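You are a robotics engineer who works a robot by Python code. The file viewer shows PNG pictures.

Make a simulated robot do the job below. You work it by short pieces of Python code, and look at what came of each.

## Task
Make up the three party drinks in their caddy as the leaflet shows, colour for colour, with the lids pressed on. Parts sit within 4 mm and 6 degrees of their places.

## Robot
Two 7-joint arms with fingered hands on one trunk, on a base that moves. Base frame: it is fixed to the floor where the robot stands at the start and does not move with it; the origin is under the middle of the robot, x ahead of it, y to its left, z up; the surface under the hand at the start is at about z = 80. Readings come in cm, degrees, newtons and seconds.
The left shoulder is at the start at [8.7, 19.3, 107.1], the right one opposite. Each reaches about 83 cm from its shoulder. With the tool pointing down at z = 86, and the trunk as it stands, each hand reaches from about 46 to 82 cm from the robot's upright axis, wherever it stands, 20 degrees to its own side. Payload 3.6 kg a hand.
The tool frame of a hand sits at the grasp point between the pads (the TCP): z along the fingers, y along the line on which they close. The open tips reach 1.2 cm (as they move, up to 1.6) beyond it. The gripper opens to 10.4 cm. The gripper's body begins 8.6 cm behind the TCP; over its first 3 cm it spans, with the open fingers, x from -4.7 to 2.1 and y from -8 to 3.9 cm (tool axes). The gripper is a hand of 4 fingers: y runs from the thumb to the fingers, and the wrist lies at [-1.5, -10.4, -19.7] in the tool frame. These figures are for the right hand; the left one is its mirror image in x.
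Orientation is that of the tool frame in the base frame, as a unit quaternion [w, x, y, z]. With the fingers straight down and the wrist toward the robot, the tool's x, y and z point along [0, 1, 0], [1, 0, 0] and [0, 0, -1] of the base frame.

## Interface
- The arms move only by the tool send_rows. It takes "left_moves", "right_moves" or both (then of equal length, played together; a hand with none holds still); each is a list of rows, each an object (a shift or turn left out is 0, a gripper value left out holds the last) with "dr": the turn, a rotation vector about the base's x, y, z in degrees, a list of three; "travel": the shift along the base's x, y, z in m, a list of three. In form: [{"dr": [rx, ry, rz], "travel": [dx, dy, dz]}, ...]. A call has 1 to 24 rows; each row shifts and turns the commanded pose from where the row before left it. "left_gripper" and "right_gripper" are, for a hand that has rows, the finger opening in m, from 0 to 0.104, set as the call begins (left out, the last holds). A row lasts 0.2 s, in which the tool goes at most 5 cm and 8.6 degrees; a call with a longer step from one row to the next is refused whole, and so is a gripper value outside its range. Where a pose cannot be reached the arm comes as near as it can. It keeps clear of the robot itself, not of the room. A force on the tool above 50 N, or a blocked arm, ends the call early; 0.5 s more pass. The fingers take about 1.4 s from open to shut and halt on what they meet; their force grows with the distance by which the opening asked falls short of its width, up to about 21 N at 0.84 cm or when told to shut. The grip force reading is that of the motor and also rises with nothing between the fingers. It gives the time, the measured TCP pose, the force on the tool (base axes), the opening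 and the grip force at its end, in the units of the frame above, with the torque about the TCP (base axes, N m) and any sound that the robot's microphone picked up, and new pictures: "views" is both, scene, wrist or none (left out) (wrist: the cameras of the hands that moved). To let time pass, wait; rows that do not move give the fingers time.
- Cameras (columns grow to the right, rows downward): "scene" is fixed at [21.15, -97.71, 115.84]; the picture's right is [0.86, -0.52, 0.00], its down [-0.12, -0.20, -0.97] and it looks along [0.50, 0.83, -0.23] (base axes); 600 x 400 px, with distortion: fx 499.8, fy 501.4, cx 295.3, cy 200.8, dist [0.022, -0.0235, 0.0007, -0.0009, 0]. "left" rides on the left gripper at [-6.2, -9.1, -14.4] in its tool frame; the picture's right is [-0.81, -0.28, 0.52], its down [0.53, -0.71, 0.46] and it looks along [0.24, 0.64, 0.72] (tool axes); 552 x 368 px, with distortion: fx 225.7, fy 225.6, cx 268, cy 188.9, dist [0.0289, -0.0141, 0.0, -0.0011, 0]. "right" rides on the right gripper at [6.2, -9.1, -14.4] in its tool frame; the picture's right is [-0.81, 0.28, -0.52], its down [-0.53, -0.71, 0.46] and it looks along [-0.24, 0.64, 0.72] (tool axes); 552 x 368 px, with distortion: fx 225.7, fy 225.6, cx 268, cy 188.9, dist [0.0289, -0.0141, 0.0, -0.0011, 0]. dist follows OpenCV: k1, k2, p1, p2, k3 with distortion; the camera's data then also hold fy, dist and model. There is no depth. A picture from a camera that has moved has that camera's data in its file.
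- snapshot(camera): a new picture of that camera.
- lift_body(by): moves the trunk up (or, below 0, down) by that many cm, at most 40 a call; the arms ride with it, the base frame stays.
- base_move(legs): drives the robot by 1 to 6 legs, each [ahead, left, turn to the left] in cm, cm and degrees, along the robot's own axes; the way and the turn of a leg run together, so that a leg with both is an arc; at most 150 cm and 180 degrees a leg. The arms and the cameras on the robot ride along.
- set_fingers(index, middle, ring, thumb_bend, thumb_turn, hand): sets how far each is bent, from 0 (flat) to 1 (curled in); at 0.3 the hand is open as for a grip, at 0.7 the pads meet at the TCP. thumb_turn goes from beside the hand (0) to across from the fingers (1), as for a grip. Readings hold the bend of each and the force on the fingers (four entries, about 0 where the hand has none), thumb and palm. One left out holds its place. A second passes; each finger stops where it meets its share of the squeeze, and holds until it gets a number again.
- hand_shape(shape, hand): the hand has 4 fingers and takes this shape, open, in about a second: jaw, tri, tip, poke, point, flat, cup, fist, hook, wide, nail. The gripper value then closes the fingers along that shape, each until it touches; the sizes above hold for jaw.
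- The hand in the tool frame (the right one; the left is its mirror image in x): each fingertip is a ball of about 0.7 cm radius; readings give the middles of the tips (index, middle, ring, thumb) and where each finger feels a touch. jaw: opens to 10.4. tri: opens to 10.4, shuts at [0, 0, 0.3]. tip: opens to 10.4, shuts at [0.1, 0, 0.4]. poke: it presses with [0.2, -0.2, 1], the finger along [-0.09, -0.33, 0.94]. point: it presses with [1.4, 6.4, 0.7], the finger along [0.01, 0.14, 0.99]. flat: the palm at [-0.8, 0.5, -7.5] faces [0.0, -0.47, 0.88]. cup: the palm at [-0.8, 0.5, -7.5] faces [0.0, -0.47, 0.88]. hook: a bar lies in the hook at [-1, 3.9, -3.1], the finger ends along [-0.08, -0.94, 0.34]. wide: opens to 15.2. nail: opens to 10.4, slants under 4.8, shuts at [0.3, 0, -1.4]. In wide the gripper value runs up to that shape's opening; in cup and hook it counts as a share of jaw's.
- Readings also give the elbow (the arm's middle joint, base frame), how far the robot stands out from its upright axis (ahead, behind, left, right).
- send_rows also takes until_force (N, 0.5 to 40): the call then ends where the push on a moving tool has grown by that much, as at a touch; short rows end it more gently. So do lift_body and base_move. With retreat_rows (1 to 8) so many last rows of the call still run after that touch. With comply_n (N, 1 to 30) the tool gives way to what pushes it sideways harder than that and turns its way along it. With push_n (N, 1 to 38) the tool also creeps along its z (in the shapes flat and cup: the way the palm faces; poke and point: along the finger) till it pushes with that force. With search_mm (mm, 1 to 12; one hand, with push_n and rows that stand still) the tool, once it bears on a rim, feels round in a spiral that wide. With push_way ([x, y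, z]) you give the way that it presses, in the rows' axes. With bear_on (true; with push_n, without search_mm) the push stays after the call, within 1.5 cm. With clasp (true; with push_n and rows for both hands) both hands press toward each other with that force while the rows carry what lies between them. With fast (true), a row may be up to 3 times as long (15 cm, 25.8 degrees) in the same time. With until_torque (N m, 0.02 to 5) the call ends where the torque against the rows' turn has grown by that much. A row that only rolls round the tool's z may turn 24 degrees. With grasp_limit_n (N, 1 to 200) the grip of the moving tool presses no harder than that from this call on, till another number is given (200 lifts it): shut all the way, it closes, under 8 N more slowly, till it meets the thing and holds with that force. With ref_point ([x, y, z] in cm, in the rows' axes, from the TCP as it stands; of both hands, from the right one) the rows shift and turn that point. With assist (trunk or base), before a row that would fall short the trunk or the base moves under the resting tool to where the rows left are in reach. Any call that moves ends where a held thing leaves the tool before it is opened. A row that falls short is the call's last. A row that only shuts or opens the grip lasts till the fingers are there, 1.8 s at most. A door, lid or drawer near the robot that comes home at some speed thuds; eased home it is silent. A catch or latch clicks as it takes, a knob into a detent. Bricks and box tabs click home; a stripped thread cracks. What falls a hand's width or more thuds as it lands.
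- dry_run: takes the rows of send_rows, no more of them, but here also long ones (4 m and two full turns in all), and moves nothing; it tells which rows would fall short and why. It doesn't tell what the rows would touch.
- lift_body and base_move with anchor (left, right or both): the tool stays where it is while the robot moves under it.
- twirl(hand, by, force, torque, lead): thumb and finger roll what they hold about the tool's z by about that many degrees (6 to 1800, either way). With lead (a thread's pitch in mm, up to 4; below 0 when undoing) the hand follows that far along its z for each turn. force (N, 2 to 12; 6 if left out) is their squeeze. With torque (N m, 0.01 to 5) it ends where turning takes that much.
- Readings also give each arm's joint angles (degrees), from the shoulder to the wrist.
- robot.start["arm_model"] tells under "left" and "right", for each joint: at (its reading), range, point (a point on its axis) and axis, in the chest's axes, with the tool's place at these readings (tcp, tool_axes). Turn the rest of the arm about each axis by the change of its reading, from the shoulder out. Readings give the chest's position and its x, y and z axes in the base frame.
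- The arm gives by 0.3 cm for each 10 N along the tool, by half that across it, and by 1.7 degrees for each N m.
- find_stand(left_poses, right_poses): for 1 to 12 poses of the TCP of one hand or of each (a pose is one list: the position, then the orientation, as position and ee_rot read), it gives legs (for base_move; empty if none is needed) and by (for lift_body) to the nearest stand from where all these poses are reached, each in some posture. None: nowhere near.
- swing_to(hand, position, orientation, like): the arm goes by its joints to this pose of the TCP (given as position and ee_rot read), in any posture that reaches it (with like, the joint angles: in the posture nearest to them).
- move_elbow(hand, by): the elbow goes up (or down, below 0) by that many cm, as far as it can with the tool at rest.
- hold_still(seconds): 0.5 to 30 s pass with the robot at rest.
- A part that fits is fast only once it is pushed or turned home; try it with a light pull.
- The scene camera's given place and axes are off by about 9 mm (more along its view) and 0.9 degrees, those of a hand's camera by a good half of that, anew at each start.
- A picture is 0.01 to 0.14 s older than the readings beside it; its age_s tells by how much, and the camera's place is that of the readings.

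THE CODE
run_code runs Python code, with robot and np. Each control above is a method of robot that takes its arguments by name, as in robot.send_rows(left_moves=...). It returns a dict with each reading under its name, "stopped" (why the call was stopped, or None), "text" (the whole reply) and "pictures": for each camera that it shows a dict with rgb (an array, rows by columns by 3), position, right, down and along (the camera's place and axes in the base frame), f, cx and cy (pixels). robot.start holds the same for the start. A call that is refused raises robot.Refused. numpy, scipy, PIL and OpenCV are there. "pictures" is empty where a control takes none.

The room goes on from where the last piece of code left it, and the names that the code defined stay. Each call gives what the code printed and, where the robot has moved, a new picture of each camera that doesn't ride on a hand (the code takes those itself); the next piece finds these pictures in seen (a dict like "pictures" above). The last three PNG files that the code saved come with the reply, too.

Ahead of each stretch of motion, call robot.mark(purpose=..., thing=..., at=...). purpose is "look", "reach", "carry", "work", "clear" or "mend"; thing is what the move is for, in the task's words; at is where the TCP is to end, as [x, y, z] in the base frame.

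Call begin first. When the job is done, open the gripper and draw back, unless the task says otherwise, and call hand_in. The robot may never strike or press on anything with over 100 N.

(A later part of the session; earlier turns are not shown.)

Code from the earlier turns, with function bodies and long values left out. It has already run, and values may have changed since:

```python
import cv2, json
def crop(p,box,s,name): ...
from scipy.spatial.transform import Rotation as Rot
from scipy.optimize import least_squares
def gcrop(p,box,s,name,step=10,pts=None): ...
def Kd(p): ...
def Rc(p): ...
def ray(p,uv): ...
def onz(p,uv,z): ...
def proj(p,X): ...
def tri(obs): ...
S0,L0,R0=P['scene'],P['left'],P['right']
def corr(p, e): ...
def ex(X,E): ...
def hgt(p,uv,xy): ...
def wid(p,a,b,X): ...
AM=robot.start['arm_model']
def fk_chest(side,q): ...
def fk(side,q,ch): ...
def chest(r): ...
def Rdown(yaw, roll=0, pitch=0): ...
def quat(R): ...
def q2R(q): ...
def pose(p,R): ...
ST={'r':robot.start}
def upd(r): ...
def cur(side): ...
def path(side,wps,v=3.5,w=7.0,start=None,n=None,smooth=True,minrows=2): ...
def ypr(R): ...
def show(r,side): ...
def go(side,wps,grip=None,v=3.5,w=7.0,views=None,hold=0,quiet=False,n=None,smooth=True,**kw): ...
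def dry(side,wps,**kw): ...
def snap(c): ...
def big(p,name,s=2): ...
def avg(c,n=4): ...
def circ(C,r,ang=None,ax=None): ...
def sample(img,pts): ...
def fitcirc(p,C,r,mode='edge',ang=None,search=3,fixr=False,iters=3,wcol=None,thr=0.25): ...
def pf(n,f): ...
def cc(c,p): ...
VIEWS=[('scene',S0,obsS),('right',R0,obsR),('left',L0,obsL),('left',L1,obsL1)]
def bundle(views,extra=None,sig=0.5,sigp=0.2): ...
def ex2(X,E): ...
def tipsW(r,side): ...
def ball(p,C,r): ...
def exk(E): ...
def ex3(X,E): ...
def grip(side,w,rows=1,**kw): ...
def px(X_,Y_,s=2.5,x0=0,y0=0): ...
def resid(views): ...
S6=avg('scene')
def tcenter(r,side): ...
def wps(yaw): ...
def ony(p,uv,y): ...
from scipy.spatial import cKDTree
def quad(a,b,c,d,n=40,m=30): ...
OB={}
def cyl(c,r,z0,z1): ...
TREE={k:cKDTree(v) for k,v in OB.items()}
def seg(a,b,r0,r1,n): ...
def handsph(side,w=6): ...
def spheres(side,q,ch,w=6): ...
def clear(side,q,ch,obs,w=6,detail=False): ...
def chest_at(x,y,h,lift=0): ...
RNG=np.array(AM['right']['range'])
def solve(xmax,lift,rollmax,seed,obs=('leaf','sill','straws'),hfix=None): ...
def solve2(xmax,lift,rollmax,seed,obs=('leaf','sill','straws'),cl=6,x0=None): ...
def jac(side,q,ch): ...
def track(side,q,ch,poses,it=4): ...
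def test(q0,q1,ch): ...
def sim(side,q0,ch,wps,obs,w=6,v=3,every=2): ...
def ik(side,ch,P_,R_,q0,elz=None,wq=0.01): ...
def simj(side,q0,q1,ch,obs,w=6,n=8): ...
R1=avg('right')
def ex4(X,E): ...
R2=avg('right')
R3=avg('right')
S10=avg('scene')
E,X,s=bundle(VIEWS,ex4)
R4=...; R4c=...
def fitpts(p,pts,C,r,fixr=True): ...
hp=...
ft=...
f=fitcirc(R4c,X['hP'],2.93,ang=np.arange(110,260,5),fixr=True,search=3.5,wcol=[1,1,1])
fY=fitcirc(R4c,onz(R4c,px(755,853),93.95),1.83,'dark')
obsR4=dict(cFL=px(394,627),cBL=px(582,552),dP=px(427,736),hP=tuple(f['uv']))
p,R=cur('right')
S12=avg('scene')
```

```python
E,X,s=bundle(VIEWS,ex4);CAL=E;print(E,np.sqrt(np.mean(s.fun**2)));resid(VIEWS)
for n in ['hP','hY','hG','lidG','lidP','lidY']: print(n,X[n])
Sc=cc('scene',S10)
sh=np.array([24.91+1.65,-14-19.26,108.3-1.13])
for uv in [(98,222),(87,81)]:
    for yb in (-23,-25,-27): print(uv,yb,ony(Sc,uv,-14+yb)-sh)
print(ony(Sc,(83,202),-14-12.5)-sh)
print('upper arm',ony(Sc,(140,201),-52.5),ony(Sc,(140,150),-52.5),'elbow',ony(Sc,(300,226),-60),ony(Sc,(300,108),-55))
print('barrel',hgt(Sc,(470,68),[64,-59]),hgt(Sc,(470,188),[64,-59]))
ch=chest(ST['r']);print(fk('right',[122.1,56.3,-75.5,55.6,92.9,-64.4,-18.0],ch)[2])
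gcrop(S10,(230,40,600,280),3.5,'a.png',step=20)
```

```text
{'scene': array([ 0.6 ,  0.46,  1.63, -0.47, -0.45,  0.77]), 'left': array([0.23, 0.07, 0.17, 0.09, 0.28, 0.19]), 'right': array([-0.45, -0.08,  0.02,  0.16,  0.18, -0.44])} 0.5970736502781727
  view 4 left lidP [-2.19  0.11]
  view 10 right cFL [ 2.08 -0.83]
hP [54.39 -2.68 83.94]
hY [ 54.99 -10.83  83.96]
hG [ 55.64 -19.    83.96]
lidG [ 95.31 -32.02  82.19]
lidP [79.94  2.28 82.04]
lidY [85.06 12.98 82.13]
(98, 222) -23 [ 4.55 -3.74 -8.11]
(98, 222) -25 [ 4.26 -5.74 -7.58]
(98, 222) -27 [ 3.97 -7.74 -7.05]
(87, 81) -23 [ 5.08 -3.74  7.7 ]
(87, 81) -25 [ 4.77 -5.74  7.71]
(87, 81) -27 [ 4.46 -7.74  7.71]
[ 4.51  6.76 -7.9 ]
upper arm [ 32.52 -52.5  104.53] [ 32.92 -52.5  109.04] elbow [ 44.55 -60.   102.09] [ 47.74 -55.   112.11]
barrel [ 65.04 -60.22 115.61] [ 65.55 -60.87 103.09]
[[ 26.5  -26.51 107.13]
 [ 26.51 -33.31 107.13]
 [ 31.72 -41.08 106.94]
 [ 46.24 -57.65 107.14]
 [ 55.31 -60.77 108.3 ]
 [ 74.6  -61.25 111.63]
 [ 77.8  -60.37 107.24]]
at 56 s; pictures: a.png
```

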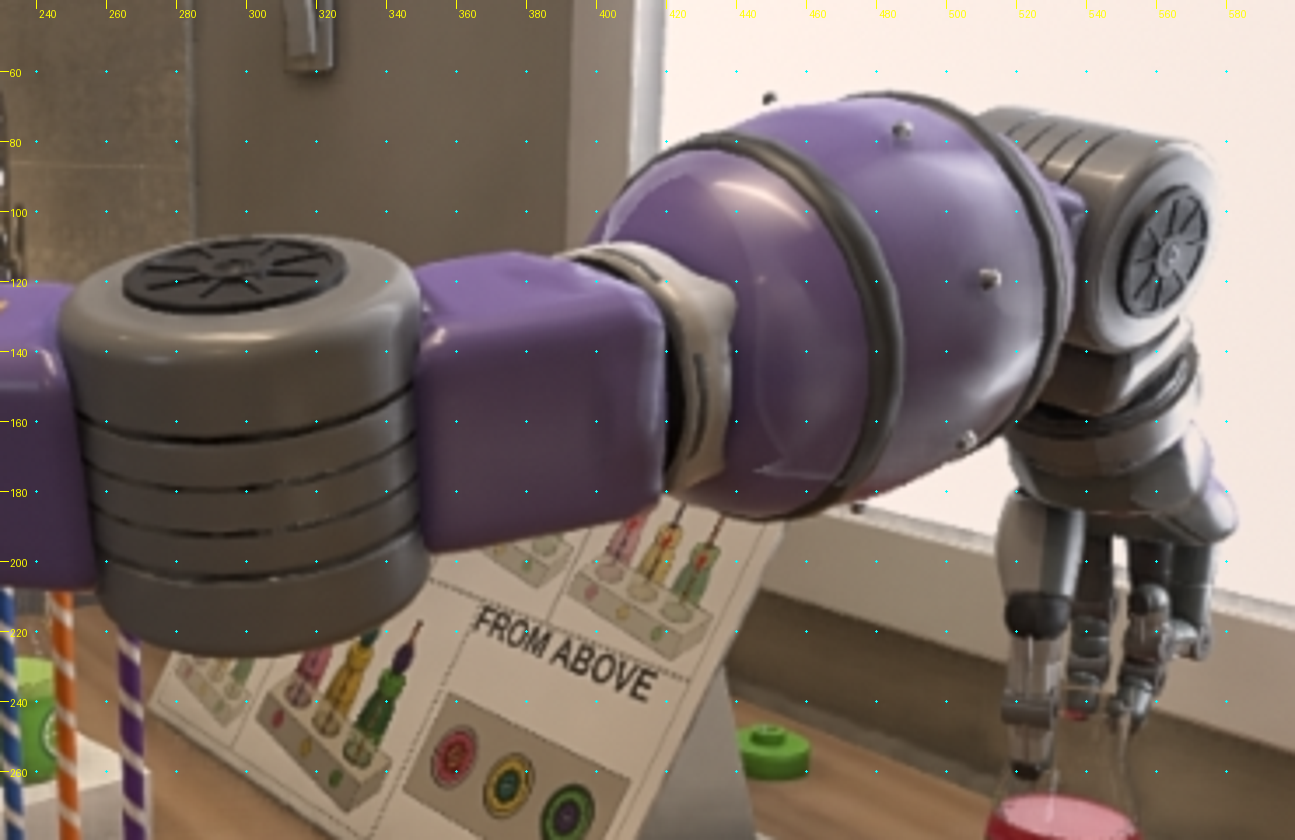

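```python
def spheres(side,q,ch,w=6):
    p,R,pts=fk(side,q,ch);H=handsph(side,w)
    Hw=np.c_[p+H[:,:3]@R.T,H[:,3]]
    cp,cR=ch;lat=cR[:,1]*(1 if side=='left' else -1)
    m=AM[side];a2=cR@cv2.Rodrigues(np.array(m['axis'][0],float)*np.radians(q[0]-m['at'][0]))[0]@np.array(m['axis'][1]);a3=np.cross(lat,a2)
    Bk=[np.r_[pts[1]+l*lat+u*7.6*a2+v*4.2*a3,0.8] for l in (-6.5,-3,0,2.5,5.3) for u in (-1,1) for v in (-1,0,1)]
    d=pts[5]-pts[4]
    A=np.r_[seg(pts[1],pts[3],5.5,4.4,7),np.r_[pts[3],6.3][None],np.r_[pts[4],4.5][None],seg(pts[4]+0.25*d,pts[4]+0.7*d,6.4,6.4,4),np.r_[pts[5],5.2][None],np.array(Bk)]
    return p,R,pts,Hw,A
GL=np.array([95.31,-32.02,81.3])
def solve3(lift,rollmax,seed,xmax=32,obs=('leaf','sill','straws'),cl=6):
    rg=np.random.default_rng(seed)
    def f(x):
        q=x[:7];ch=chest_at(x[7],x[8],x[9],lift)
        p,R,pts,d=clear('right',q,ch,obs)
        tilt=np.degrees(np.arccos(np.clip(-R[2,2],-1,1)))
        leg=np.hypot(x[7]-39.3,x[8]+77)
        return np.r_[(p-GL)*10,R[2,1]*300,max(0,tilt-rollmax)*2,np.maximum(0,cl-d)**2*0.15,max(0,34-leg)*3,0.003*q,0.01*x[9]]
    lo=np.r_[RNG[:,0]+8,0,-90,-10];hi=np.r_[RNG[:,1]-8,xmax,-20,100];lo[3]=20
    x0=np.r_[np.array([80,48,-36,70,80,-70,-40])+rg.normal(0,15,7),xmax-3,-45,40];x0=np.clip(x0,lo+.1,hi-.1)
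    return least_squares(f,x0,bounds=(lo,hi),max_nfev=80)
for xmax,lift,rm in [(24,0,5),(27,0,5),(30,0,5),(27,-6,5),(27,5,5),(30,5,5),(30,10,5),(27,0,20),(27,5,20)]:
    ss=sorted([solve3(lift,rm,k,xmax) for k in range(2)],key=lambda s:s.cost);s=ss[0];x=s.x
    ch=chest_at(x[7],x[8],x[9],lift);p,R,pts=fk('right',x[:7],ch)
    print(xmax,lift,rm,'cost',round(s.cost,1),'q',x[:7].round(0),'base',x[7:].round(1),'ypr',np.array(ypr(R)),'z',R[:,2],'sh',pts[1].round(0),'el',pts[3].round(0),'wr',pts[5].round(0),clear('right',x[:7],ch,('leaf','sill','straws'),detail=True))
```

```text
24 0 5 cost 19.5 q [ 77.  59. -24.  69.  86. -75. -53.] base [ 24.  -46.8  49.1] ypr [93.1  5.1] z [ 0.09  0.01 -1.  ] sh [ 44. -53. 107.] el [ 73. -60.  96.] wr [ 96. -42. 101.] {'leaf': (1.5, 46), 'sill': (3.2, 50), 'straws': (4.3, 38), 'table': (1.4, 0)}
27 0 5 cost 13.2 q [ 77.  57. -26.  78.  84. -74. -46.] base [ 27.  -45.4  44. ] ypr [91.5  5.1] z [ 0.09  0.   -1.  ] sh [ 47. -53. 107.] el [ 74. -62.  95.] wr [ 95. -42. 101.] {'leaf': (2.7, 46), 'sill': (3.4, 31), 'straws': (4.6, 37), 'table': (1.4, 0)}
30 0 5 cost 10.8 q [ 76.  54. -28.  86.  80. -74. -39.] base [ 30.  -44.3  39.4] ypr [90.2  5.1] z [ 0.09  0.   -1.  ] sh [ 49. -54. 107.] el [ 76. -63.  94.] wr [ 95. -42. 101.] {'leaf': (3.1, 35), 'sill': (3.5, 31), 'straws': (4.8, 37), 'table': (1.4, 0)}
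27 -6 5 cost 11.0 q [102.  49. -44.  76.  86. -77. -40.] base [ 27.  -45.3  34.9] ypr [90.2  5.1] z [ 0.09  0.   -1.  ] sh [ 46. -56. 101.] el [ 76. -62.  93.] wr [ 95. -42. 101.] {'leaf': (3.1, 35), 'sill': (3.5, 31), 'straws': (4.3, 53), 'table': (1.4, 0)}
27 5 5 cost 18.9 q [ 63.  60. -22.  75.  87. -68. -53.] base [ 27.  -45.4  48.7] ypr [93.4  5.1] z [ 0.09  0.01 -1.  ] sh [ 47. -52. 112.] el [ 74. -61. 100.] wr [ 96. -42. 101.] {'leaf': (1.7, 46), 'sill': (3.1, 50), 'straws': (7.3, 38), 'table': (1.4, 0)}
30 5 5 cost 13.2 q [ 61.  59. -23.  84.  84. -67. -45.] base [ 30.  -44.4  45. ] ypr [91.7  5.1] z [ 0.09  0.   -1.  ] sh [ 49. -52. 112.] el [ 75. -63.  99.] wr [ 95. -42. 101.] {'leaf': (2.8, 47), 'sill': (3.4, 31), 'straws': (7.8, 37), 'table': (1.4, 0)}
30 10 5 cost 19.3 q [ 58.  61. -32.  77.  91. -57. -53.] base [ 30.  -44.4  46.9] ypr [93.6  5.1] z [ 0.09  0.01 -1.  ] sh [ 49. -53. 117.] el [ 75. -63. 104.] wr [ 96. -42. 101.] {'leaf': (1.8, 47), 'sill': (3.1, 50), 'straws': (12.0, 38), 'table': (1.4, 0)}
27 0 20 cost 10.0 q [ 75.  58. -27.  80.  90. -71. -74.] base [ 27.  -45.4  42.9] ypr [114.2  20. ] z [ 0.31  0.14 -0.94] sh [ 46. -54. 107.] el [ 74. -63.  95.] wr [ 95. -44. 100.] {'leaf': (3.2, 47), 'sill': (3.9, 50), 'straws': (4.9, 37), 'table': (1.4, 0)}
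27 5 20 cost 13.6 q [ 64.  62. -27.  76.  96. -65. -83.] base [ 27.  -45.4  47. ] ypr [116.5  20.1] z [ 0.31  0.15 -0.94] sh [ 46. -53. 112.] el [ 74. -63. 100.] wr [ 95. -44. 100.] {'leaf': (2.4, 47), 'sill': (3.5, 50), 'straws': (7.8, 38), 'table': (1.4, 0)}
at 56 s; pictures: none, as the robot has not moved
```

```python
robot.mark(purpose='clear',thing='pink bottle',at=[54.4,-2.3,98])
r=grip('right',6.3)
r=upd(robot.lift_body(by=5));show(r,'right');print(r['chest axes'],r['trunk travel left (down, up)'],r['left_position'],r['stands out'])
R5=avg('right');big(R5,'a.png',2.5)
```

```text
t 57.1 stopped None | pos [54.43, -2.31, 93.05] yaw,tilt (np.float64(41.8), np.float64(0.4)) F [0.1, 0.4, 0.2] T [0.02, -0.03, -0.03] w 6.4 gf 0.0
   q [135.3, 13.6, -87.0, 128.1, 65.7, -78.1, 77.3] elbow [56.9, -38.03, 113.35] ff [0.0, 0.0, 0.0, 0.0, 0.0, 0.0] chest [24.83, -14.05, 108.26] base [17.93, -13.93, 0.3]
   tips [[0.93, 3.81, 0.45], [-0.92, 3.8, 0.46], [-2.51, -0.67, -5.66], [-0.06, -4.01, 0.31]]
   left_mean force [0.11, 0.14, -0.12]
   right_mean force [-0.16, -0.06, -0.22]
   right joints allow a turn about the tool's z of [120.0, -220.0]
t 58.3 stopped None | pos [54.41, -2.37, 97.86] yaw,tilt (np.float64(41.8), np.float64(0.4)) F [-0.5, 0.2, -0.2] T [-0.02, 0.03, 0.05] w 6.46 gf 0.0
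   q [110.5, 9.5, -69.1, 126.9, 56.5, -98.3, 64.3] elbow [56.44, -35.67, 106.55] ff [0.0, 0.0, 0.0, 0.0, 0.0, 0.0] chest [24.03, -14.07, 112.85] base [17.93, -13.93, 0.3]
   tips [[0.93, 3.81, 0.45], [-0.9, 3.84, 0.38], [-2.5, -0.64, -5.5], [-0.06, -4.01, 0.31]]
[[0.8518, 0.0017, -0.5239], [-0.002, 1.0, -0.0001], [0.5239, 0.0011, 0.8518]] [-35.0, 18.6] [64.71, 17.92, 108.84] [53.7, 27.3, 55.8, 29.1]
at 58 s; pictures: scene, a.png
```

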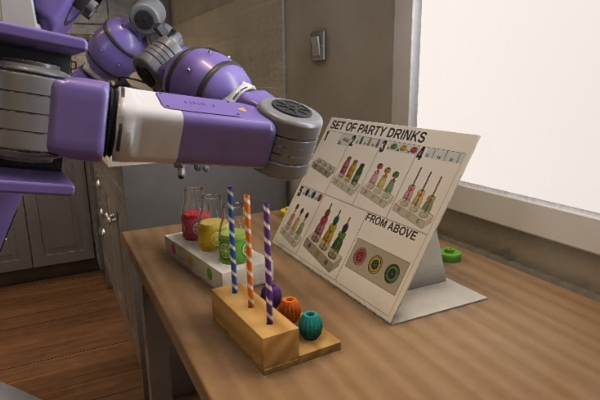

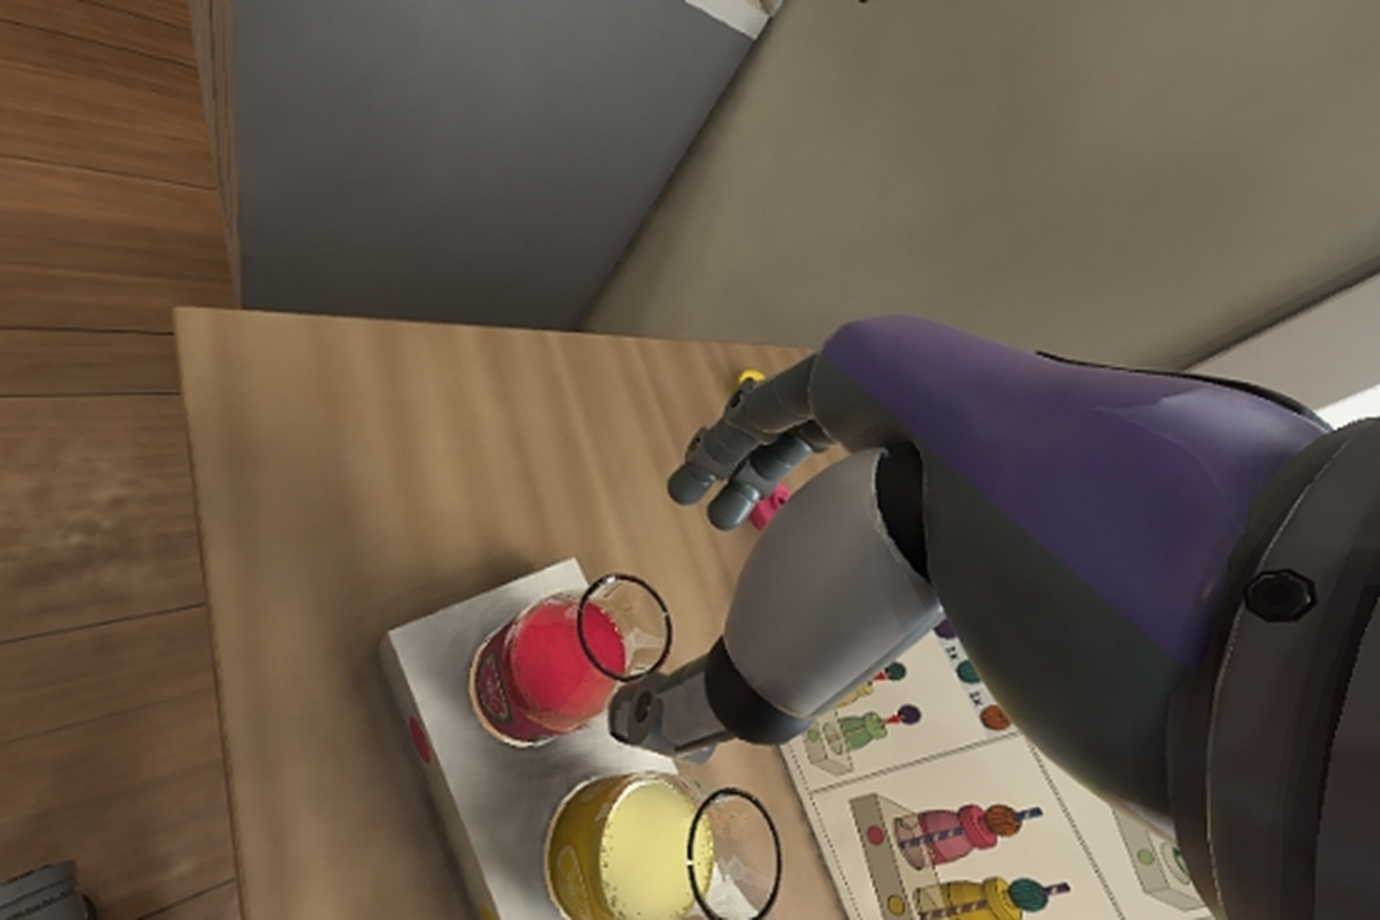

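```python
R5c=cc('right',R5)
fP=fitcirc(R5c,onz(R5c,px(625,627),93.95),1.83,'dark');pf('mP',fP)
fY=fitcirc(R5c,onz(R5c,px(734,855),93.95),1.83,'dark');pf('mY',fY)
print('mullion',tri([(cc('right',R0),px(683,246,2)),(cc('right',R1),px(745,307))]))
OB['caddyb']=np.concatenate([np.r_[cyl(X[n],2.8,84,89),cyl(X[n],2.2,89,95.5)] for n in ['hY','hG','hP']]);TREE['caddyb']=cKDTree(OB['caddyb'])
ch=chest(ST['r']);qR=ST['r']['right_joint angles'];p,R=cur('right')
print(clear('right',qR,ch,('leaf','straws','caddyb'),detail=True))
CHREL=(Rot.from_euler('z',-0.1,degrees=True).as_matrix()@(ch[0]-[17.93,-14.03,0]),Rot.from_euler('z',-0.1,degrees=True).as_matrix()@ch[1])
def chest_at(x,y,h,lift=None):
    Rb=Rot.from_euler('z',h,degrees=True).as_matrix();return np.array([x,y,0])+Rb@CHREL[0],Rb@CHREL[1]
for xmax,rm in [(28,4),(30,4),(32,4)]:
    s=solve3(5,rm,0,xmax);x=s.x
    chC=chest_at(*x[7:]);p_,R_,pts=fk('right',x[:7],chC)
    print(xmax,rm,'cost',round(s.cost,1),'q',x[:7].round(0),'base',x[7:].round(1),'ypr',np.array(ypr(R_)),'z',R_[:,2],'sh',pts[1].round(0),'el',pts[3].round(0),'wr',pts[5].round(0),clear('right',x[:7],chC,('leaf','sill','straws'),detail=True))
for z in (104,110):
    print('z',z);q=sim('right',qR,ch,[([59,-6,z-2],Rdown(40)),([66,-25,z],Rdown(30)),([64,-48,z],Rdown(25)),([56,-60,100],Rdown(30))],('leaf','straws','caddyb'))
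```

```text
mP [54.28 -2.58 93.95] r 1.825 uv [249.92 249.8 ] res 0.11 71
mY [ 54.81 -10.75  93.95] r 1.827 uv [293.85 341.93] res 0.19 57
mullion (array([101.6 , -61.75,  93.86]), [array([ 0.2, -1.6]), array([-0.1,  2. ])])
{'leaf': (16.9, 44), 'straws': (2.8, 42), 'caddyb': (1.7, 21), 'table': (18.0, 0)}
28 4 cost 16.6 q [ 64.  60. -23.  78.  86. -67. -47.] base [ 28.  -45.   47.1] ypr [90.9  4.1] z [ 0.07  0.   -1.  ] sh [ 47. -52. 112.] el [ 74. -62.  99.] wr [ 96. -42. 101.] {'leaf': (2.2, 46), 'sill': (3.2, 31), 'straws': (7.5, 38), 'table': (1.4, 0)}
30 4 cost 13.5 q [ 63.  59. -24.  84.  84. -66. -43.] base [ 30.  -44.4  44.6] ypr [89.8  4.1] z [ 0.07 -0.   -1.  ] sh [ 49. -53. 112.] el [ 75. -63.  99.] wr [ 95. -42. 101.] {'leaf': (2.8, 47), 'sill': (3.3, 31), 'straws': (7.7, 37), 'table': (1.4, 0)}
32 4 cost 11.8 q [ 63.  58. -25.  89.  81. -66. -38.] base [ 32.  -43.8  42.2] ypr [88.9  4.1] z [ 0.07 -0.   -1.  ] sh [ 51. -53. 112.] el [ 76. -64.  98.] wr [ 95. -42. 101.] {'leaf': (3.1, 35), 'sill': (3.4, 31), 'straws': (7.7, 56), 'table': (1.4, 0)}
z 104
0 [54. -2. 98.] err 0.0 [110.  10. -69. 127.  56. -98.  64.] el [ 57. -36. 107.] {'leaf': (16.9, 44), 'straws': (2.8, 42), 'caddyb': (1.7, 21), 'table': (18.0, 0)}
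2 [ 58.  -4. 101.] err 0.0 [113.  13. -64. 123.  62. -98.  59.] el [ 57. -38. 108.] {'leaf': (17.6, 44), 'straws': (4.3, 42), 'caddyb': (4.6, 21), 'table': (21.0, 0)}
4 [ 61.  -8. 103.] err 0.0 [113.  20. -60. 122.  65. -97.  54.] el [ 56. -42. 109.] {'leaf': (15.4, 8), 'straws': (4.3, 42), 'caddyb': (6.0, 21), 'table': (22.5, 22)}
6 [ 63. -14. 103.] err 0.0 [112.  29. -56. 122.  68. -96.  48.] el [ 54. -46. 109.] {'leaf': (13.1, 8), 'straws': (3.3, 44), 'caddyb': (7.5, 21), 'table': (22.4, 22)}
8 [ 65. -20. 104.] err 0.0 [110.  38. -52. 122.  71. -95.  42.] el [ 52. -51. 109.] {'leaf': (11.1, 8), 'straws': (3.5, 44), 'caddyb': (8.7, 21), 'table': (22.1, 22)}
10 [ 66. -26. 104.] err 0.0 [108.  48. -48. 122.  75. -93.  37.] el [ 48. -55. 108.] {'leaf': (10.2, 8), 'straws': (5.8, 44), 'caddyb': (11.4, 21), 'table': (21.9, 22)}
12 [ 66. -32. 104.] err 0.0 [104.  58. -44. 122.  79. -89.  29.] el [ 44. -59. 108.] {'leaf': (10.0, 8), 'straws': (9.7, 44), 'caddyb': (15.4, 21), 'table': (22.0, 22)}
14 [ 65. -38. 104.] err 0.0 [100.  68. -40. 121.  85. -85.  21.] el [ 39. -62. 109.] {'leaf': (10.0, 8), 'straws': (11.5, 46), 'caddyb': (19.7, 0), 'table': (22.3, 34)}
16 [ 65. -44. 104.] err 0.0 [ 96.  78. -37. 117.  91. -80.  11.] el [ 34. -64. 110.] {'leaf': (10.3, 8), 'straws': (11.6, 22), 'caddyb': (24.1, 0), 'table': (22.2, 34)}
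18 [ 64. -49. 104.] err 0.0 [ 92.  87. -36. 112.  98. -76.   1.] el [ 30. -64. 112.] {'leaf': (10.9, 8), 'straws': (12.0, 21), 'caddyb': (28.4, 0), 'table': (22.2, 34)}
20 [ 61. -54. 103.] err 0.0 [ 88.  99. -41. 109. 109. -67. -15.] el [ 25. -64. 115.] {'leaf': (13.9, 8), 'straws': (13.0, 21), 'caddyb': (28.6, 53), 'table': (22.3, 34)}
22 [ 57. -59. 101.] err 0.0 [ 89. 110. -52. 107. 121. -61. -32.] el [ 20. -63. 118.] {'leaf': (18.1, 0), 'straws': (14.7, 0), 'caddyb': (28.8, 53), 'table': (20.6, 0)}
23 [ 56. -60. 100.] err 0.0 [ 90. 111. -54. 107. 123. -61. -36.] el [ 19. -63. 118.] {'leaf': (19.1, 0), 'straws': (14.7, 0), 'caddyb': (28.9, 53), 'table': (20.1, 0)}
z 110
0 [54. -2. 98.] err 0.0 [110.  10. -69. 127.  56. -98.  64.] el [ 57. -36. 107.] {'leaf': (16.9, 44), 'straws': (2.8, 42), 'caddyb': (1.7, 21), 'table': (18.0, 0)}
2 [ 56.  -3. 103.] err 0.0 [ 115.   10.  -63.  123.   64. -100.   61.] el [ 57. -36. 110.] {'leaf': (18.1, 44), 'straws': (5.2, 41), 'caddyb': (6.3, 21), 'table': (22.9, 34)}
4 [ 58.  -5. 108.] err 0.0 [ 120.   12.  -57.  118.   70. -102.   56.] el [ 57. -37. 112.] {'leaf': (19.4, 44), 'straws': (7.0, 41), 'caddyb': (11.0, 21), 'table': (23.2, 34)}
6 [ 61.  -9. 109.] err 0.0 [ 120.   17.  -54.  117.   72. -102.   52.] el [ 56. -40. 112.] {'leaf': (18.3, 8), 'straws': (7.1, 41), 'caddyb': (12.2, 21), 'table': (23.2, 34)}
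8 [ 63. -14. 109.] err 0.0 [ 118.   25.  -51.  116.   74. -102.   47.] el [ 55. -45. 112.] {'leaf': (16.0, 8), 'straws': (6.4, 44), 'caddyb': (13.3, 21), 'table': (23.1, 34)}
10 [ 65. -20. 110.] err 0.0 [ 116.   35.  -47.  116.   76. -102.   40.] el [ 53. -49. 111.] {'leaf': (14.0, 8), 'straws': (5.6, 44), 'caddyb': (14.3, 21), 'table': (22.9, 34)}
12 [ 66. -26. 110.] err 0.0 [ 114.   43.  -43.  117.   79. -101.   35.] el [ 50. -53. 111.] {'leaf': (13.2, 8), 'straws': (6.4, 44), 'caddyb': (16.3, 21), 'table': (22.8, 34)}
14 [ 66. -32. 110.] err 0.0 [ 110.   53.  -38.  116.   83. -100.   28.] el [ 46. -57. 110.] {'leaf': (13.0, 8), 'straws': (8.7, 44), 'caddyb': (19.5, 21), 'table': (22.6, 34)}
16 [ 65. -39. 110.] err 0.0 [107.  62. -33. 114.  87. -98.  20.] el [ 42. -60. 110.] {'leaf': (13.0, 8), 'straws': (11.7, 41), 'caddyb': (23.1, 0), 'table': (22.5, 34)}
18 [ 65. -44. 110.] err 0.0 [102.  70. -30. 111.  91. -95.  12.] el [ 38. -62. 110.] {'leaf': (13.3, 8), 'straws': (14.2, 21), 'caddyb': (26.9, 0), 'table': (22.3, 34)}
20 [ 64. -49. 110.] err 0.0 [ 98.  77. -27. 107.  95. -93.   3.] el [ 34. -63. 111.] {'leaf': (13.8, 8), 'straws': (14.5, 21), 'caddyb': (28.2, 56), 'table': (22.3, 34)}
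22 [ 62. -54. 108.] err 0.0 [ 88.  91. -27. 106. 105. -81.  -9.] el [ 28. -65. 113.] {'leaf': (15.3, 8), 'straws': (14.3, 21), 'caddyb': (28.6, 53), 'table': (22.3, 34)}
24 [ 59. -58. 103.] err 0.0 [ 84. 106. -40. 106. 119. -65. -25.] el [ 22. -64. 118.] {'leaf': (17.4, 0), 'straws': (14.6, 21), 'caddyb': (28.1, 53), 'table': (22.3, 34)}
26 [ 56. -60. 100.] err 0.0 [ 86. 112. -53. 107. 124. -59. -37.] el [ 19. -63. 119.] {'leaf': (19.1, 0), 'straws': (14.7, 0), 'caddyb': (28.5, 53), 'table': (20.1, 0)}
at 58 s; pictures: none, as the robot has not moved
```

```python
OB['sill']=np.r_[OB['sill'],quad([101.6,-61.7,93],[101,-69,93],[101,-69,140],[101.6,-61.7,140],8,40)];TREE['sill']=cKDTree(OB['sill'])
CB=(30.5,-44.3,44.0);chC=chest_at(*CB)
RL=Rdown(90,roll=0)
for rl in (-3,3): print(rl,Rdown(90,roll=rl)[:,2])
RL=Rdown(90,roll=-3)
if RL[0,2]<0: RL=Rdown(90,roll=3)
qf=ik('right',chC,GL,RL,[63,59,-24,84,84,-66,-43],elz=98);print(qf.round(0),clear('right',qf,chC,('leaf','sill','straws'),detail=True))
back=[(GL+[0,0,3.5],RL),(GL+[-0.5,-8,4.5],RL),([91,-52,89],Rdown(85)),([86,-58,94],Rdown(78))]
qt=sim('right',qf,chC,back,('leaf','sill','straws'),every=1)
# drive with that posture
th=np.radians(CB[2]-0.1);d=np.array(CB[:2])-[17.93,-14.03]
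V=lambda t:np.array([[np.sin(t)/t,-(1-np.cos(t))/t],[(1-np.cos(t))/t,np.sin(t)/t]])
tw_=np.linalg.solve(V(th),d);print('twist',tw_)
for u in np.linspace(1e-6,1,7):
    b=np.array([17.93,-14.03])+V(th*u)@tw_*u;c_=chest_at(b[0],b[1],0.1+np.degrees(th*u));p_,R_,pts=fk('right',qt,c_)
    print(b.round(0),p_.round(0),'el',pts[3].round(0),clear('right',qt,c_,('leaf','sill','straws'),detail=True))
pT,RT,_=fk('right',qt,ch);print(pT,ypr(RT))
out=[([56.5,-3,105],Rdown(41)),([61,-10,109.5],Rdown(37)),([66,-25,110],Rdown(30)),([65,-40,110],Rdown(27))]
qo=sim('right',qR,ch,out,('leaf','straws','caddyb'),every=4)
simj('right',qo,qt,ch,('leaf','straws','caddyb'))
```

```text
-3 [ 0.05 -0.   -1.  ]
3 [-0.05  0.   -1.  ]
[ 63.  57. -23.  84.  83. -69. -43.] {'leaf': (3.2, 47), 'sill': (3.0, 50), 'straws': (7.8, 37), 'table': (1.4, 0)}
0 [ 95. -32.  81.] err 0.0 [ 63.  57. -23.  84.  83. -69. -43.] el [ 76. -63.  98.] {'leaf': (3.2, 47), 'sill': (3.0, 50), 'straws': (7.8, 37), 'table': (1.4, 0)}
1 [ 95. -32.  83.] err 0.0 [ 65.  58. -22.  85.  83. -71. -41.] el [ 76. -63.  99.] {'leaf': (2.7, 47), 'sill': (3.0, 50), 'straws': (7.8, 37), 'table': (3.2, 0)}
2 [ 95. -32.  85.] err 0.0 [ 66.  59. -22.  86.  84. -73. -40.] el [ 76. -63.  99.] {'leaf': (2.2, 47), 'sill': (3.0, 50), 'straws': (7.8, 37), 'table': (5.0, 0)}
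3 [ 95. -34.  85.] err 0.0 [ 62.  63. -19.  88.  87. -72. -41.] el [ 76. -65. 100.] {'leaf': (2.9, 48), 'sill': (3.0, 50), 'straws': (7.8, 37), 'table': (5.4, 0)}
4 [ 95. -38.  86.] err 0.0 [ 54.  69. -15.  90.  93. -69. -44.] el [ 75. -69. 102.] {'leaf': (4.3, 48), 'sill': (2.9, 50), 'straws': (7.8, 37), 'table': (5.7, 0)}
5 [ 95. -41.  86.] err 0.0 [ 45.  75.  -9.  92.  99. -66. -47.] el [ 74. -71. 104.] {'leaf': (5.6, 49), 'sill': (3.0, 50), 'straws': (7.8, 37), 'table': (6.1, 0)}
6 [ 94. -44.  87.] err 0.0 [ 24.  83.   5.  93. 109. -60. -50.] el [ 73. -73. 108.] {'leaf': (6.1, 35), 'sill': (3.3, 50), 'straws': (5.4, 53), 'table': (6.6, 0)}
7 [ 93. -47.  87.] err 0.0 [ 10.  76.  26.  95. 103. -68. -49.] el [ 71. -75. 105.] {'leaf': (7.2, 35), 'sill': (3.9, 50), 'straws': (3.7, 53), 'table': (7.2, 0)}
8 [ 92. -49.  88.] err 0.0 [  6.  70.  37.  97. 100. -76. -48.] el [ 69. -75. 103.] {'leaf': (8.5, 0), 'sill': (3.8, 50), 'straws': (3.3, 53), 'table': (8.0, 0)}
9 [ 91. -52.  89.] err 0.0 [  3.  66.  45.  99.  98. -82. -48.] el [ 68. -76. 101.] {'leaf': (9.4, 29), 'sill': (4.6, 50), 'straws': (3.0, 53), 'table': (8.9, 0)}
10 [ 90. -54.  90.] err 0.0 [  1.  62.  52. 102.  97. -86. -46.] el [ 66. -77. 100.] {'leaf': (8.8, 28), 'sill': (5.9, 50), 'straws': (2.8, 53), 'table': (10.0, 0)}
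11 [ 88. -56.  91.] err 0.0 [ -1.  59.  59. 105.  96. -91. -43.] el [ 64. -77.  99.] {'leaf': (8.2, 28), 'sill': (7.6, 50), 'straws': (2.7, 53), 'table': (11.5, 0)}
12 [ 87. -57.  93.] err 0.0 [ -3.  56.  66. 109.  96. -95. -41.] el [ 63. -78.  99.] {'leaf': (7.7, 7), 'sill': (9.6, 50), 'straws': (2.6, 53), 'table': (12.2, 22)}
13 [ 86. -58.  94.] err 0.0 [ -3.  55.  69. 110.  97. -97. -39.] el [ 63. -78.  98.] {'leaf': (7.6, 7), 'sill': (10.5, 50), 'straws': (2.6, 53), 'table': (11.9, 22)}
twist [  0.35 -33.59]
[ 18. -14.] [ 48. -62.  94.] el [ 18. -60.  98.] {'leaf': (23.6, 0), 'sill': (46.8, 11), 'straws': (13.0, 3), 'table': (11.9, 22)}
[ 18. -20.] [ 55. -64.  94.] el [ 24. -66.  98.] {'leaf': (19.9, 0), 'sill': (40.7, 11), 'straws': (14.1, 76), 'table': (11.9, 22)}
[ 19. -25.] [ 61. -64.  94.] el [ 31. -70.  98.] {'leaf': (16.4, 1), 'sill': (34.6, 16), 'straws': (10.5, 76), 'table': (11.9, 22)}
[ 21. -30.] [ 68. -64.  94.] el [ 39. -74.  98.] {'leaf': (12.8, 3), 'sill': (28.4, 16), 'straws': (7.8, 77), 'table': (11.9, 22)}
[ 24. -35.] [ 74. -63.  94.] el [ 46. -76.  98.] {'leaf': (9.8, 3), 'sill': (22.4, 16), 'straws': (5.3, 71), 'table': (11.9, 22)}
[ 27. -40.] [ 80. -61.  94.] el [ 54. -77.  98.] {'leaf': (8.1, 3), 'sill': (16.7, 18), 'straws': (3.4, 59), 'table': (11.9, 22)}
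[ 30. -44.] [ 86. -58.  94.] el [ 63. -78.  98.] {'leaf': (7.6, 7), 'sill': (10.5, 50), 'straws': (2.6, 53), 'table': (11.9, 22)}
[ 48.42 -62.39  94.  ] (np.float64(34.1), np.float64(0.0))
0 [54. -2. 98.] err 0.0 [110.  10. -69. 127.  56. -98.  64.] el [ 57. -36. 107.] {'leaf': (16.9, 44), 'straws': (2.8, 42), 'caddyb': (1.7, 21), 'table': (18.0, 0)}
4 [ 58.  -4. 107.] err 0.0 [ 119.   10.  -58.  118.   68. -102.   58.] el [ 57. -36. 112.] {'leaf': (19.2, 44), 'straws': (6.8, 41), 'caddyb': (10.5, 21), 'table': (23.1, 34)}
8 [ 63. -15. 110.] err 0.0 [ 118.   26.  -49.  117.   74. -103.   46.] el [ 55. -45. 112.] {'leaf': (16.2, 8), 'straws': (6.3, 44), 'caddyb': (13.5, 21), 'table': (23.1, 34)}
12 [ 66. -27. 110.] err 0.0 [ 113.   43.  -42.  117.   79. -102.   35.] el [ 50. -53. 111.] {'leaf': (13.1, 8), 'straws': (6.3, 44), 'caddyb': (16.4, 21), 'table': (22.8, 34)}
16 [ 65. -39. 110.] err 0.0 [106.  62. -33. 114.  87. -98.  20.] el [ 42. -60. 110.] {'leaf': (13.1, 8), 'straws': (11.6, 41), 'caddyb': (23.1, 0), 'table': (22.5, 34)}
17 [ 65. -40. 110.] err 0.0 [105.  64. -32. 114.  88. -98.  18.] el [ 41. -61. 110.] {'leaf': (13.2, 8), 'straws': (12.2, 41), 'caddyb': (23.9, 0), 'table': (22.4, 34)}
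0.0 [ 65. -40. 110.] (np.float64(27.0), np.float64(0.0)) el [ 41. -61. 110.] {'leaf': (13.2, 8), 'straws': (12.2, 41), 'caddyb': (23.9, 0), 'table': (22.4, 34)}
0.12 [ 65. -41. 108.] (np.float64(31.8), np.float64(2.8)) el [ 40. -61. 107.] {'leaf': (12.4, 8), 'straws': (11.5, 41), 'caddyb': (22.8, 0), 'table': (20.2, 22)}
0.25 [ 64. -42. 105.] (np.float64(35.1), np.float64(5.5)) el [ 39. -61. 103.] {'leaf': (11.7, 8), 'straws': (11.0, 46), 'caddyb': (22.4, 0), 'table': (17.1, 22)}
0.38 [ 63. -45. 103.] (np.float64(36.9), np.float64(7.8)) el [ 36. -61. 101.] {'leaf': (11.3, 8), 'straws': (10.1, 22), 'caddyb': (22.9, 0), 'table': (14.3, 22)}
0.5 [ 61. -48. 100.] (np.float64(37.5), np.float64(9.1)) el [ 33. -61.  98.] {'leaf': (11.2, 8), 'straws': (9.1, 23), 'caddyb': (24.4, 0), 'table': (12.1, 22)}
0.62 [ 59. -51.  98.] (np.float64(37.0), np.float64(9.3)) el [ 30. -61.  97.] {'leaf': (12.1, 8), 'straws': (9.5, 25), 'caddyb': (23.9, 53), 'table': (10.6, 22)}
0.75 [ 56. -55.  96.] (np.float64(36.1), np.float64(7.9)) el [ 26. -61.  96.] {'leaf': (14.7, 8), 'straws': (10.7, 0), 'caddyb': (23.9, 53), 'table': (10.1, 22)}
0.88 [ 52. -58.  94.] (np.float64(35.0), np.float64(4.8)) el [ 22. -61.  97.] {'leaf': (18.7, 8), 'straws': (11.1, 0), 'caddyb': (24.5, 53), 'table': (10.5, 22)}
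1.0 [ 48. -62.  94.] (np.float64(34.1), np.float64(0.0)) el [ 18. -60.  98.] {'leaf': (23.6, 0), 'straws': (13.0, 3), 'caddyb': (24.8, 51), 'table': (11.9, 22)}
at 58 s; pictures: none, as the robot has not moved
```

```python
R1c=cc('right',R1);R2c=cc('right',R2);R3c=cc('right',R3)
a=onz(R1c,px(845,690),80.3);b=onz(R1c,px(1100,868),80.3);print(a,b,onz(R2c,px(920,823),80.3),onz(R2c,px(889,775),80.1),onz(R1c,px(1000,850),82))
u=(a-b)/np.linalg.norm(a-b);print(u)
a2=np.array([66.5,-89.5,80.3]);b2=np.array([62.5,-132,80.3])
OB['leaf2']=quad(a2,b2,b2+[15,-1,26.5],a2+[15,-1,26.5],40,30);TREE['leaf2']=cKDTree(OB['leaf2'])
ALL=('leaf','leaf2','sill','straws')
P2=GL+[0,0,3.2]
q2=ik('right',chC,P2,RL,qf,elz=97.5);print(q2.round(0),clear('right',q2,chC,ALL,detail=True))
def drive_chs(A,B,n=7):
    th=np.radians(B[2]-A[2]);Ra=Rot.from_euler('z',A[2],degrees=True).as_matrix()[:2,:2]
    t=np.linalg.solve(V(th+1e-9),Ra.T@(np.array(B[:2])-A[:2]))
    out=[]
    for u in np.linspace(1e-6,1,n):
        b=np.array(A[:2])+Ra@V(th*u+1e-12)@t*u;out.append(chest_at(b[0],b[1],A[2]+np.degrees(th*u)))
    return out,[float(t[0]),float(t[1]),float(np.degrees(th))]
BP=(17.93,-14.03,0.1)
chs,leg=drive_chs(BP,CB)
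def fT(q):
    r=[np.maximum(0,6.5-clear('right',q,c_,ALL)[3])**2*0.1 for c_ in chs]
    r+=[np.maximum(0,5-clear('right',q+(q2-q)*t,chC,ALL)[3])**2*0.2 for t in (0.2,0.4,0.6,0.8)]
    return np.concatenate(r+[0.02*(q-q2)])
s=least_squares(fT,[63,80,-23,100,84,-75,-35],bounds=(RNG[:,0]+8,RNG[:,1]-8),max_nfev=60);qt=s.x;print(qt.round(0),s.cost,leg)
for c_ in chs:
    p_,R_,pts=fk('right',qt,c_);print(p_.round(0),'el',pts[3].round(0),clear('right',qt,c_,ALL,detail=True))
simj('right',qt,q2,chC,ALL)
print();simj('right',qo,qt,ch,('leaf','straws','caddyb'))
```

```text
[ 77.21 -92.61  80.3 ] [  74.73 -135.16   80.3 ] [ 96.21 -92.84  80.3 ] [ 97.63 -88.94  80.1 ] [  69.49 -113.77   82.  ]
[0.06 1.   0.  ]
[ 64.  55. -16.  86.  79. -76. -41.] {'leaf': (2.3, 47), 'leaf2': (21.6, 44), 'sill': (3.0, 50), 'straws': (7.8, 37), 'table': (4.6, 0)}
[ 37. 102. -26. 103. 102. -87. -42.] 1.5174465835229858 [0.2938944028184025, -33.590570145937285, 43.9]
[ 45. -64.  87.] el [ 28. -64. 117.] {'leaf': (20.4, 28), 'leaf2': (30.2, 50), 'sill': (41.1, 50), 'straws': (11.7, 7), 'table': (9.4, 6)}
[ 51. -66.  87.] el [ 35. -68. 117.] {'leaf': (16.8, 28), 'leaf2': (26.5, 50), 'sill': (34.7, 50), 'straws': (13.0, 77), 'table': (9.4, 6)}
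[ 58. -67.  87.] el [ 42. -71. 117.] {'leaf': (13.5, 28), 'leaf2': (22.7, 21), 'sill': (28.4, 50), 'straws': (9.9, 77), 'table': (9.4, 6)}
[ 65. -67.  87.] el [ 49. -73. 117.] {'leaf': (10.6, 28), 'leaf2': (20.0, 21), 'sill': (22.2, 50), 'straws': (7.8, 77), 'table': (9.4, 6)}
[ 72. -66.  87.] el [ 57. -74. 117.] {'leaf': (7.5, 50), 'leaf2': (19.3, 46), 'sill': (16.3, 50), 'straws': (7.0, 71), 'table': (9.4, 6)}
[ 78. -65.  87.] el [ 65. -74. 117.] {'leaf': (5.2, 50), 'leaf2': (18.3, 46), 'sill': (11.0, 50), 'straws': (7.0, 59), 'table': (9.4, 6)}
[ 85. -62.  87.] el [ 72. -73. 117.] {'leaf': (5.8, 50), 'leaf2': (15.7, 44), 'sill': (6.6, 50), 'straws': (7.4, 53), 'table': (9.4, 6)}
0.0 [ 85. -62.  87.] (np.float64(108.0), np.float64(50.1)) el [ 72. -73. 117.] {'leaf': (5.8, 50), 'leaf2': (15.7, 44), 'sill': (6.6, 50), 'straws': (7.4, 53), 'table': (9.4, 6)}
0.12 [ 86. -59.  86.] (np.float64(103.4), np.float64(43.3)) el [ 73. -74. 114.] {'leaf': (5.6, 49), 'leaf2': (14.2, 44), 'sill': (5.9, 50), 'straws': (7.8, 37), 'table': (8.1, 0)}
0.25 [ 88. -56.  84.] (np.float64(99.8), np.float64(36.6)) el [ 73. -73. 111.] {'leaf': (5.2, 49), 'leaf2': (13.4, 44), 'sill': (5.2, 50), 'straws': (7.8, 37), 'table': (6.6, 0)}
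0.38 [ 90. -52.  83.] (np.float64(97.0), np.float64(30.1)) el [ 74. -72. 109.] {'leaf': (4.8, 49), 'leaf2': (13.2, 44), 'sill': (4.6, 50), 'straws': (7.8, 37), 'table': (5.4, 0)}
0.5 [ 91. -49.  83.] (np.float64(94.8), np.float64(23.7)) el [ 74. -71. 106.] {'leaf': (4.4, 49), 'leaf2': (13.8, 44), 'sill': (4.1, 50), 'straws': (7.8, 37), 'table': (4.5, 0)}
0.62 [ 92. -45.  83.] (np.float64(93.1), np.float64(17.5)) el [ 75. -69. 103.] {'leaf': (4.0, 49), 'leaf2': (14.9, 44), 'sill': (3.7, 50), 'straws': (7.8, 37), 'table': (3.9, 0)}
0.75 [ 94. -41.  83.] (np.float64(91.8), np.float64(11.5)) el [ 75. -67. 101.] {'leaf': (3.5, 48), 'leaf2': (16.7, 44), 'sill': (3.3, 50), 'straws': (7.8, 37), 'table': (3.8, 0)}
0.88 [ 95. -36.  84.] (np.float64(90.7), np.float64(6.0)) el [ 75. -65.  99.] {'leaf': (3.0, 48), 'leaf2': (18.9, 44), 'sill': (3.1, 50), 'straws': (7.8, 37), 'table': (4.0, 0)}
1.0 [ 95. -32.  84.] (np.float64(90.0), np.float64(3.0)) el [ 76. -62.  98.] {'leaf': (2.3, 47), 'leaf2': (21.6, 44), 'sill': (3.0, 50), 'straws': (7.8, 37), 'table': (4.6, 0)}

0.0 [ 65. -40. 110.] (np.float64(27.0), np.float64(0.0)) el [ 41. -61. 110.] {'leaf': (13.2, 8), 'straws': (12.2, 41), 'caddyb': (23.9, 0), 'table': (22.4, 34)}
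0.12 [ 64. -43. 105.] (np.float64(28.9), np.float64(6.7)) el [ 39. -62. 109.] {'leaf': (11.2, 8), 'straws': (11.6, 21), 'caddyb': (23.3, 0), 'table': (22.2, 34)}
0.25 [ 62. -47. 101.] (np.float64(31.3), np.float64(13.3)) el [ 36. -63. 108.] {'leaf': (10.2, 8), 'straws': (9.7, 22), 'caddyb': (24.2, 0), 'table': (21.5, 0)}
0.38 [ 60. -50.  97.] (np.float64(34.2), np.float64(19.8)) el [ 33. -64. 108.] {'leaf': (9.9, 11), 'straws': (9.3, 25), 'caddyb': (25.7, 3), 'table': (18.0, 0)}
0.5 [ 57. -53.  93.] (np.float64(37.8), np.float64(26.1)) el [ 31. -64. 109.] {'leaf': (10.8, 11), 'straws': (9.1, 35), 'caddyb': (26.5, 53), 'table': (15.0, 0)}
0.62 [ 54. -56.  91.] (np.float64(42.3), np.float64(32.3)) el [ 29. -64. 111.] {'leaf': (13.0, 11), 'straws': (8.4, 35), 'caddyb': (25.6, 53), 'table': (12.8, 0)}
0.75 [ 51. -59.  89.] (np.float64(48.0), np.float64(38.4)) el [ 28. -65. 113.] {'leaf': (15.7, 28), 'straws': (9.0, 35), 'caddyb': (24.8, 53), 'table': (11.2, 0)}
0.88 [ 48. -62.  88.] (np.float64(55.1), np.float64(44.4)) el [ 28. -64. 115.] {'leaf': (18.0, 28), 'straws': (10.6, 7), 'caddyb': (24.2, 53), 'table': (10.3, 0)}
1.0 [ 45. -64.  87.] (np.float64(64.1), np.float64(50.1)) el [ 28. -64. 117.] {'leaf': (20.4, 28), 'straws': (11.7, 7), 'caddyb': (23.9, 53), 'table': (9.4, 6)}
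at 58 s; pictures: none, as the robot has not moved
```

```python
for ez in (93,95,97,99,101,104):
    q_=ik('right',chC,P2,RL,qf,elz=ez);print(ez,q_.round(0),fk('right',q_,chC)[2][3].round(0),clear('right',q_,chC,ALL,detail=True))
def fT(q):
    r=[np.maximum(0,6-clear('right',q,c_,ALL)[3])**2*0.1 for c_ in chs]
    r+=[np.maximum(0,5-clear('right',q+(q2-q)*t,chC,ALL)[3])**2*0.2 for t in (0.2,0.4,0.6,0.8)]
    p_,R_,_=fk('right',q,chC)
    return np.concatenate(r+[0.02*(q-q2),[0.2*max(0,ypr(R_)[1]-20),max(0,91-p_[2])*0.5]])
s=least_squares(fT,[50,90,-23,100,90,-75,-35],bounds=(RNG[:,0]+8,RNG[:,1]-8),max_nfev=60,diff_step=1e-2);qt=s.x;print(qt.round(0),s.cost)
for c_ in chs:
    p_,R_,pts=fk('right',qt,c_);print(p_.round(0),'el',pts[3].round(0),clear('right',qt,c_,ALL,detail=True))
simj('right',qt,q2,chC,ALL)
print();simj('right',qo,qt,ch,('leaf','straws','caddyb'))
dry('right',out)
```

```text
93 [ 61.  42.   2.  86.  65. -90. -45.] [ 74. -58.  93.] {'leaf': (1.6, 46), 'leaf2': (25.7, 44), 'sill': (3.0, 50), 'straws': (7.0, 38), 'table': (4.6, 0)}
95 [ 62.  48.  -6.  86.  72. -83. -43.] [ 75. -60.  95.] {'leaf': (2.0, 46), 'leaf2': (23.5, 44), 'sill': (3.0, 50), 'straws': (7.5, 38), 'table': (4.6, 0)}
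97 [ 63.  54. -14.  86.  78. -78. -41.] [ 76. -62.  97.] {'leaf': (2.3, 47), 'leaf2': (21.9, 44), 'sill': (3.0, 50), 'straws': (7.8, 37), 'table': (4.6, 0)}
99 [ 66.  58. -22.  86.  83. -72. -40.] [ 76. -63.  99.] {'leaf': (2.3, 47), 'leaf2': (20.8, 44), 'sill': (3.0, 50), 'straws': (7.8, 37), 'table': (4.6, 0)}
101 [ 70.  62. -31.  86.  88. -67. -40.] [ 77. -64. 101.] {'leaf': (2.2, 47), 'leaf2': (20.0, 44), 'sill': (3.0, 50), 'straws': (7.6, 56), 'table': (4.6, 0)}
104 [ 79.  68. -47.  86.  95. -60. -40.] [ 77. -65. 104.] {'leaf': (2.1, 47), 'leaf2': (19.3, 44), 'sill': (3.0, 50), 'straws': (6.1, 56), 'table': (4.6, 0)}
[ 51. 106. -32. 102. 116. -65. -47.] 2.28252914066938
[ 55. -62.  91.] el [ 26. -64. 119.] {'leaf': (16.2, 11), 'leaf2': (30.4, 21), 'sill': (38.8, 18), 'straws': (13.4, 35), 'table': (12.0, 0)}
[ 61. -62.  91.] el [ 33. -68. 119.] {'leaf': (12.7, 11), 'leaf2': (26.8, 21), 'sill': (33.0, 18), 'straws': (13.8, 77), 'table': (12.0, 0)}
[ 67. -62.  91.] el [ 40. -71. 119.] {'leaf': (9.4, 3), 'leaf2': (24.3, 50), 'sill': (27.4, 18), 'straws': (11.0, 77), 'table': (12.0, 0)}
[ 73. -61.  91.] el [ 47. -74. 119.] {'leaf': (6.7, 28), 'leaf2': (21.8, 49), 'sill': (22.1, 18), 'straws': (9.4, 77), 'table': (12.0, 0)}
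[ 79. -59.  91.] el [ 55. -75. 119.] {'leaf': (4.6, 28), 'leaf2': (19.9, 47), 'sill': (16.2, 50), 'straws': (8.8, 37), 'table': (12.0, 0)}
[ 85. -56.  91.] el [ 63. -75. 119.] {'leaf': (5.1, 28), 'leaf2': (18.3, 46), 'sill': (10.4, 50), 'straws': (7.5, 37), 'table': (12.0, 0)}
[ 90. -53.  91.] el [ 71. -75. 119.] {'leaf': (6.5, 35), 'leaf2': (16.6, 44), 'sill': (6.1, 50), 'straws': (7.8, 37), 'table': (12.0, 0)}
0.0 [ 90. -53.  91.] (np.float64(90.7), np.float64(20.8)) el [ 71. -75. 119.] {'leaf': (6.5, 35), 'leaf2': (16.6, 44), 'sill': (6.1, 50), 'straws': (7.8, 37), 'table': (12.0, 0)}
0.12 [ 91. -51.  89.] (np.float64(91.5), np.float64(18.1)) el [ 72. -74. 116.] {'leaf': (5.4, 35), 'leaf2': (14.7, 44), 'sill': (5.3, 50), 'straws': (7.8, 37), 'table': (10.8, 0)}
0.25 [ 92. -49.  88.] (np.float64(91.9), np.float64(15.4)) el [ 73. -74. 113.] {'leaf': (4.6, 35), 'leaf2': (13.7, 44), 'sill': (4.7, 50), 'straws': (7.8, 37), 'table': (9.6, 0)}
0.38 [ 93. -46.  88.] (np.float64(92.0), np.float64(12.9)) el [ 74. -73. 110.] {'leaf': (4.2, 35), 'leaf2': (13.4, 44), 'sill': (4.1, 50), 'straws': (7.8, 37), 'table': (8.6, 0)}
0.5 [ 94. -44.  87.] (np.float64(92.0), np.float64(10.4)) el [ 74. -71. 107.] {'leaf': (4.3, 35), 'leaf2': (14.0, 44), 'sill': (3.6, 50), 'straws': (7.8, 37), 'table': (7.6, 0)}
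0.62 [ 95. -41.  86.] (np.float64(91.7), np.float64(8.2)) el [ 75. -69. 104.] {'leaf': (4.1, 49), 'leaf2': (15.1, 44), 'sill': (3.3, 50), 'straws': (7.8, 37), 'table': (6.7, 0)}
0.75 [ 95. -38.  86.] (np.float64(91.2), np.float64(6.1)) el [ 75. -67. 102.] {'leaf': (3.3, 48), 'leaf2': (16.9, 44), 'sill': (3.0, 50), 'straws': (7.8, 37), 'table': (5.9, 0)}
0.88 [ 95. -35.  85.] (np.float64(90.7), np.float64(4.3)) el [ 76. -65. 100.] {'leaf': (2.8, 48), 'leaf2': (19.1, 44), 'sill': (3.0, 50), 'straws': (7.8, 37), 'table': (5.2, 0)}
1.0 [ 95. -32.  84.] (np.float64(90.0), np.float64(3.0)) el [ 76. -62.  98.] {'leaf': (2.3, 47), 'leaf2': (21.6, 44), 'sill': (3.0, 50), 'straws': (7.8, 37), 'table': (4.6, 0)}

0.0 [ 65. -40. 110.] (np.float64(27.0), np.float64(0.0)) el [ 41. -61. 110.] {'leaf': (13.2, 8), 'straws': (12.2, 41), 'caddyb': (23.9, 0), 'table': (22.4, 34)}
0.12 [ 64. -43. 106.] (np.float64(30.3), np.float64(3.8)) el [ 38. -62. 109.] {'leaf': (11.6, 8), 'straws': (12.4, 21), 'caddyb': (23.3, 0), 'table': (22.3, 34)}
0.25 [ 64. -45. 103.] (np.float64(33.4), np.float64(7.1)) el [ 36. -63. 109.] {'leaf': (10.5, 8), 'straws': (10.8, 21), 'caddyb': (23.7, 0), 'table': (22.2, 34)}
0.38 [ 62. -48. 100.] (np.float64(36.1), np.float64(9.7)) el [ 33. -64. 109.] {'leaf': (9.8, 8), 'straws': (10.2, 22), 'caddyb': (24.8, 0), 'table': (20.3, 0)}
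0.5 [ 61. -50.  97.] (np.float64(38.5), np.float64(12.0)) el [ 31. -64. 111.] {'leaf': (9.8, 8), 'straws': (10.4, 25), 'caddyb': (26.4, 3), 'table': (17.7, 0)}
0.62 [ 59. -53.  95.] (np.float64(40.7), np.float64(13.9)) el [ 29. -65. 112.] {'leaf': (10.6, 11), 'straws': (10.6, 35), 'caddyb': (26.5, 53), 'table': (15.6, 0)}
0.75 [ 58. -56.  93.] (np.float64(42.7), np.float64(15.9)) el [ 27. -65. 114.] {'leaf': (12.0, 11), 'straws': (10.8, 35), 'caddyb': (25.7, 53), 'table': (13.9, 0)}
0.88 [ 56. -59.  91.] (np.float64(44.7), np.float64(18.1)) el [ 26. -64. 117.] {'leaf': (14.0, 11), 'straws': (11.9, 35), 'caddyb': (25.1, 53), 'table': (12.7, 0)}
1.0 [ 55. -62.  91.] (np.float64(46.8), np.float64(20.8)) el [ 26. -64. 119.] {'leaf': (16.2, 11), 'straws': (13.4, 35), 'caddyb': (24.5, 53), 'table': (12.0, 0)}
15 every row is in reach
right fingertips at the last pose, as now bent (base frame): [[68.0, -37.5, 109.6], [68.9, -39.0, 109.6], [65.5, -42.6, 115.5], [61.4, -41.8, 109.7]]
at 58 s; pictures: scene
```

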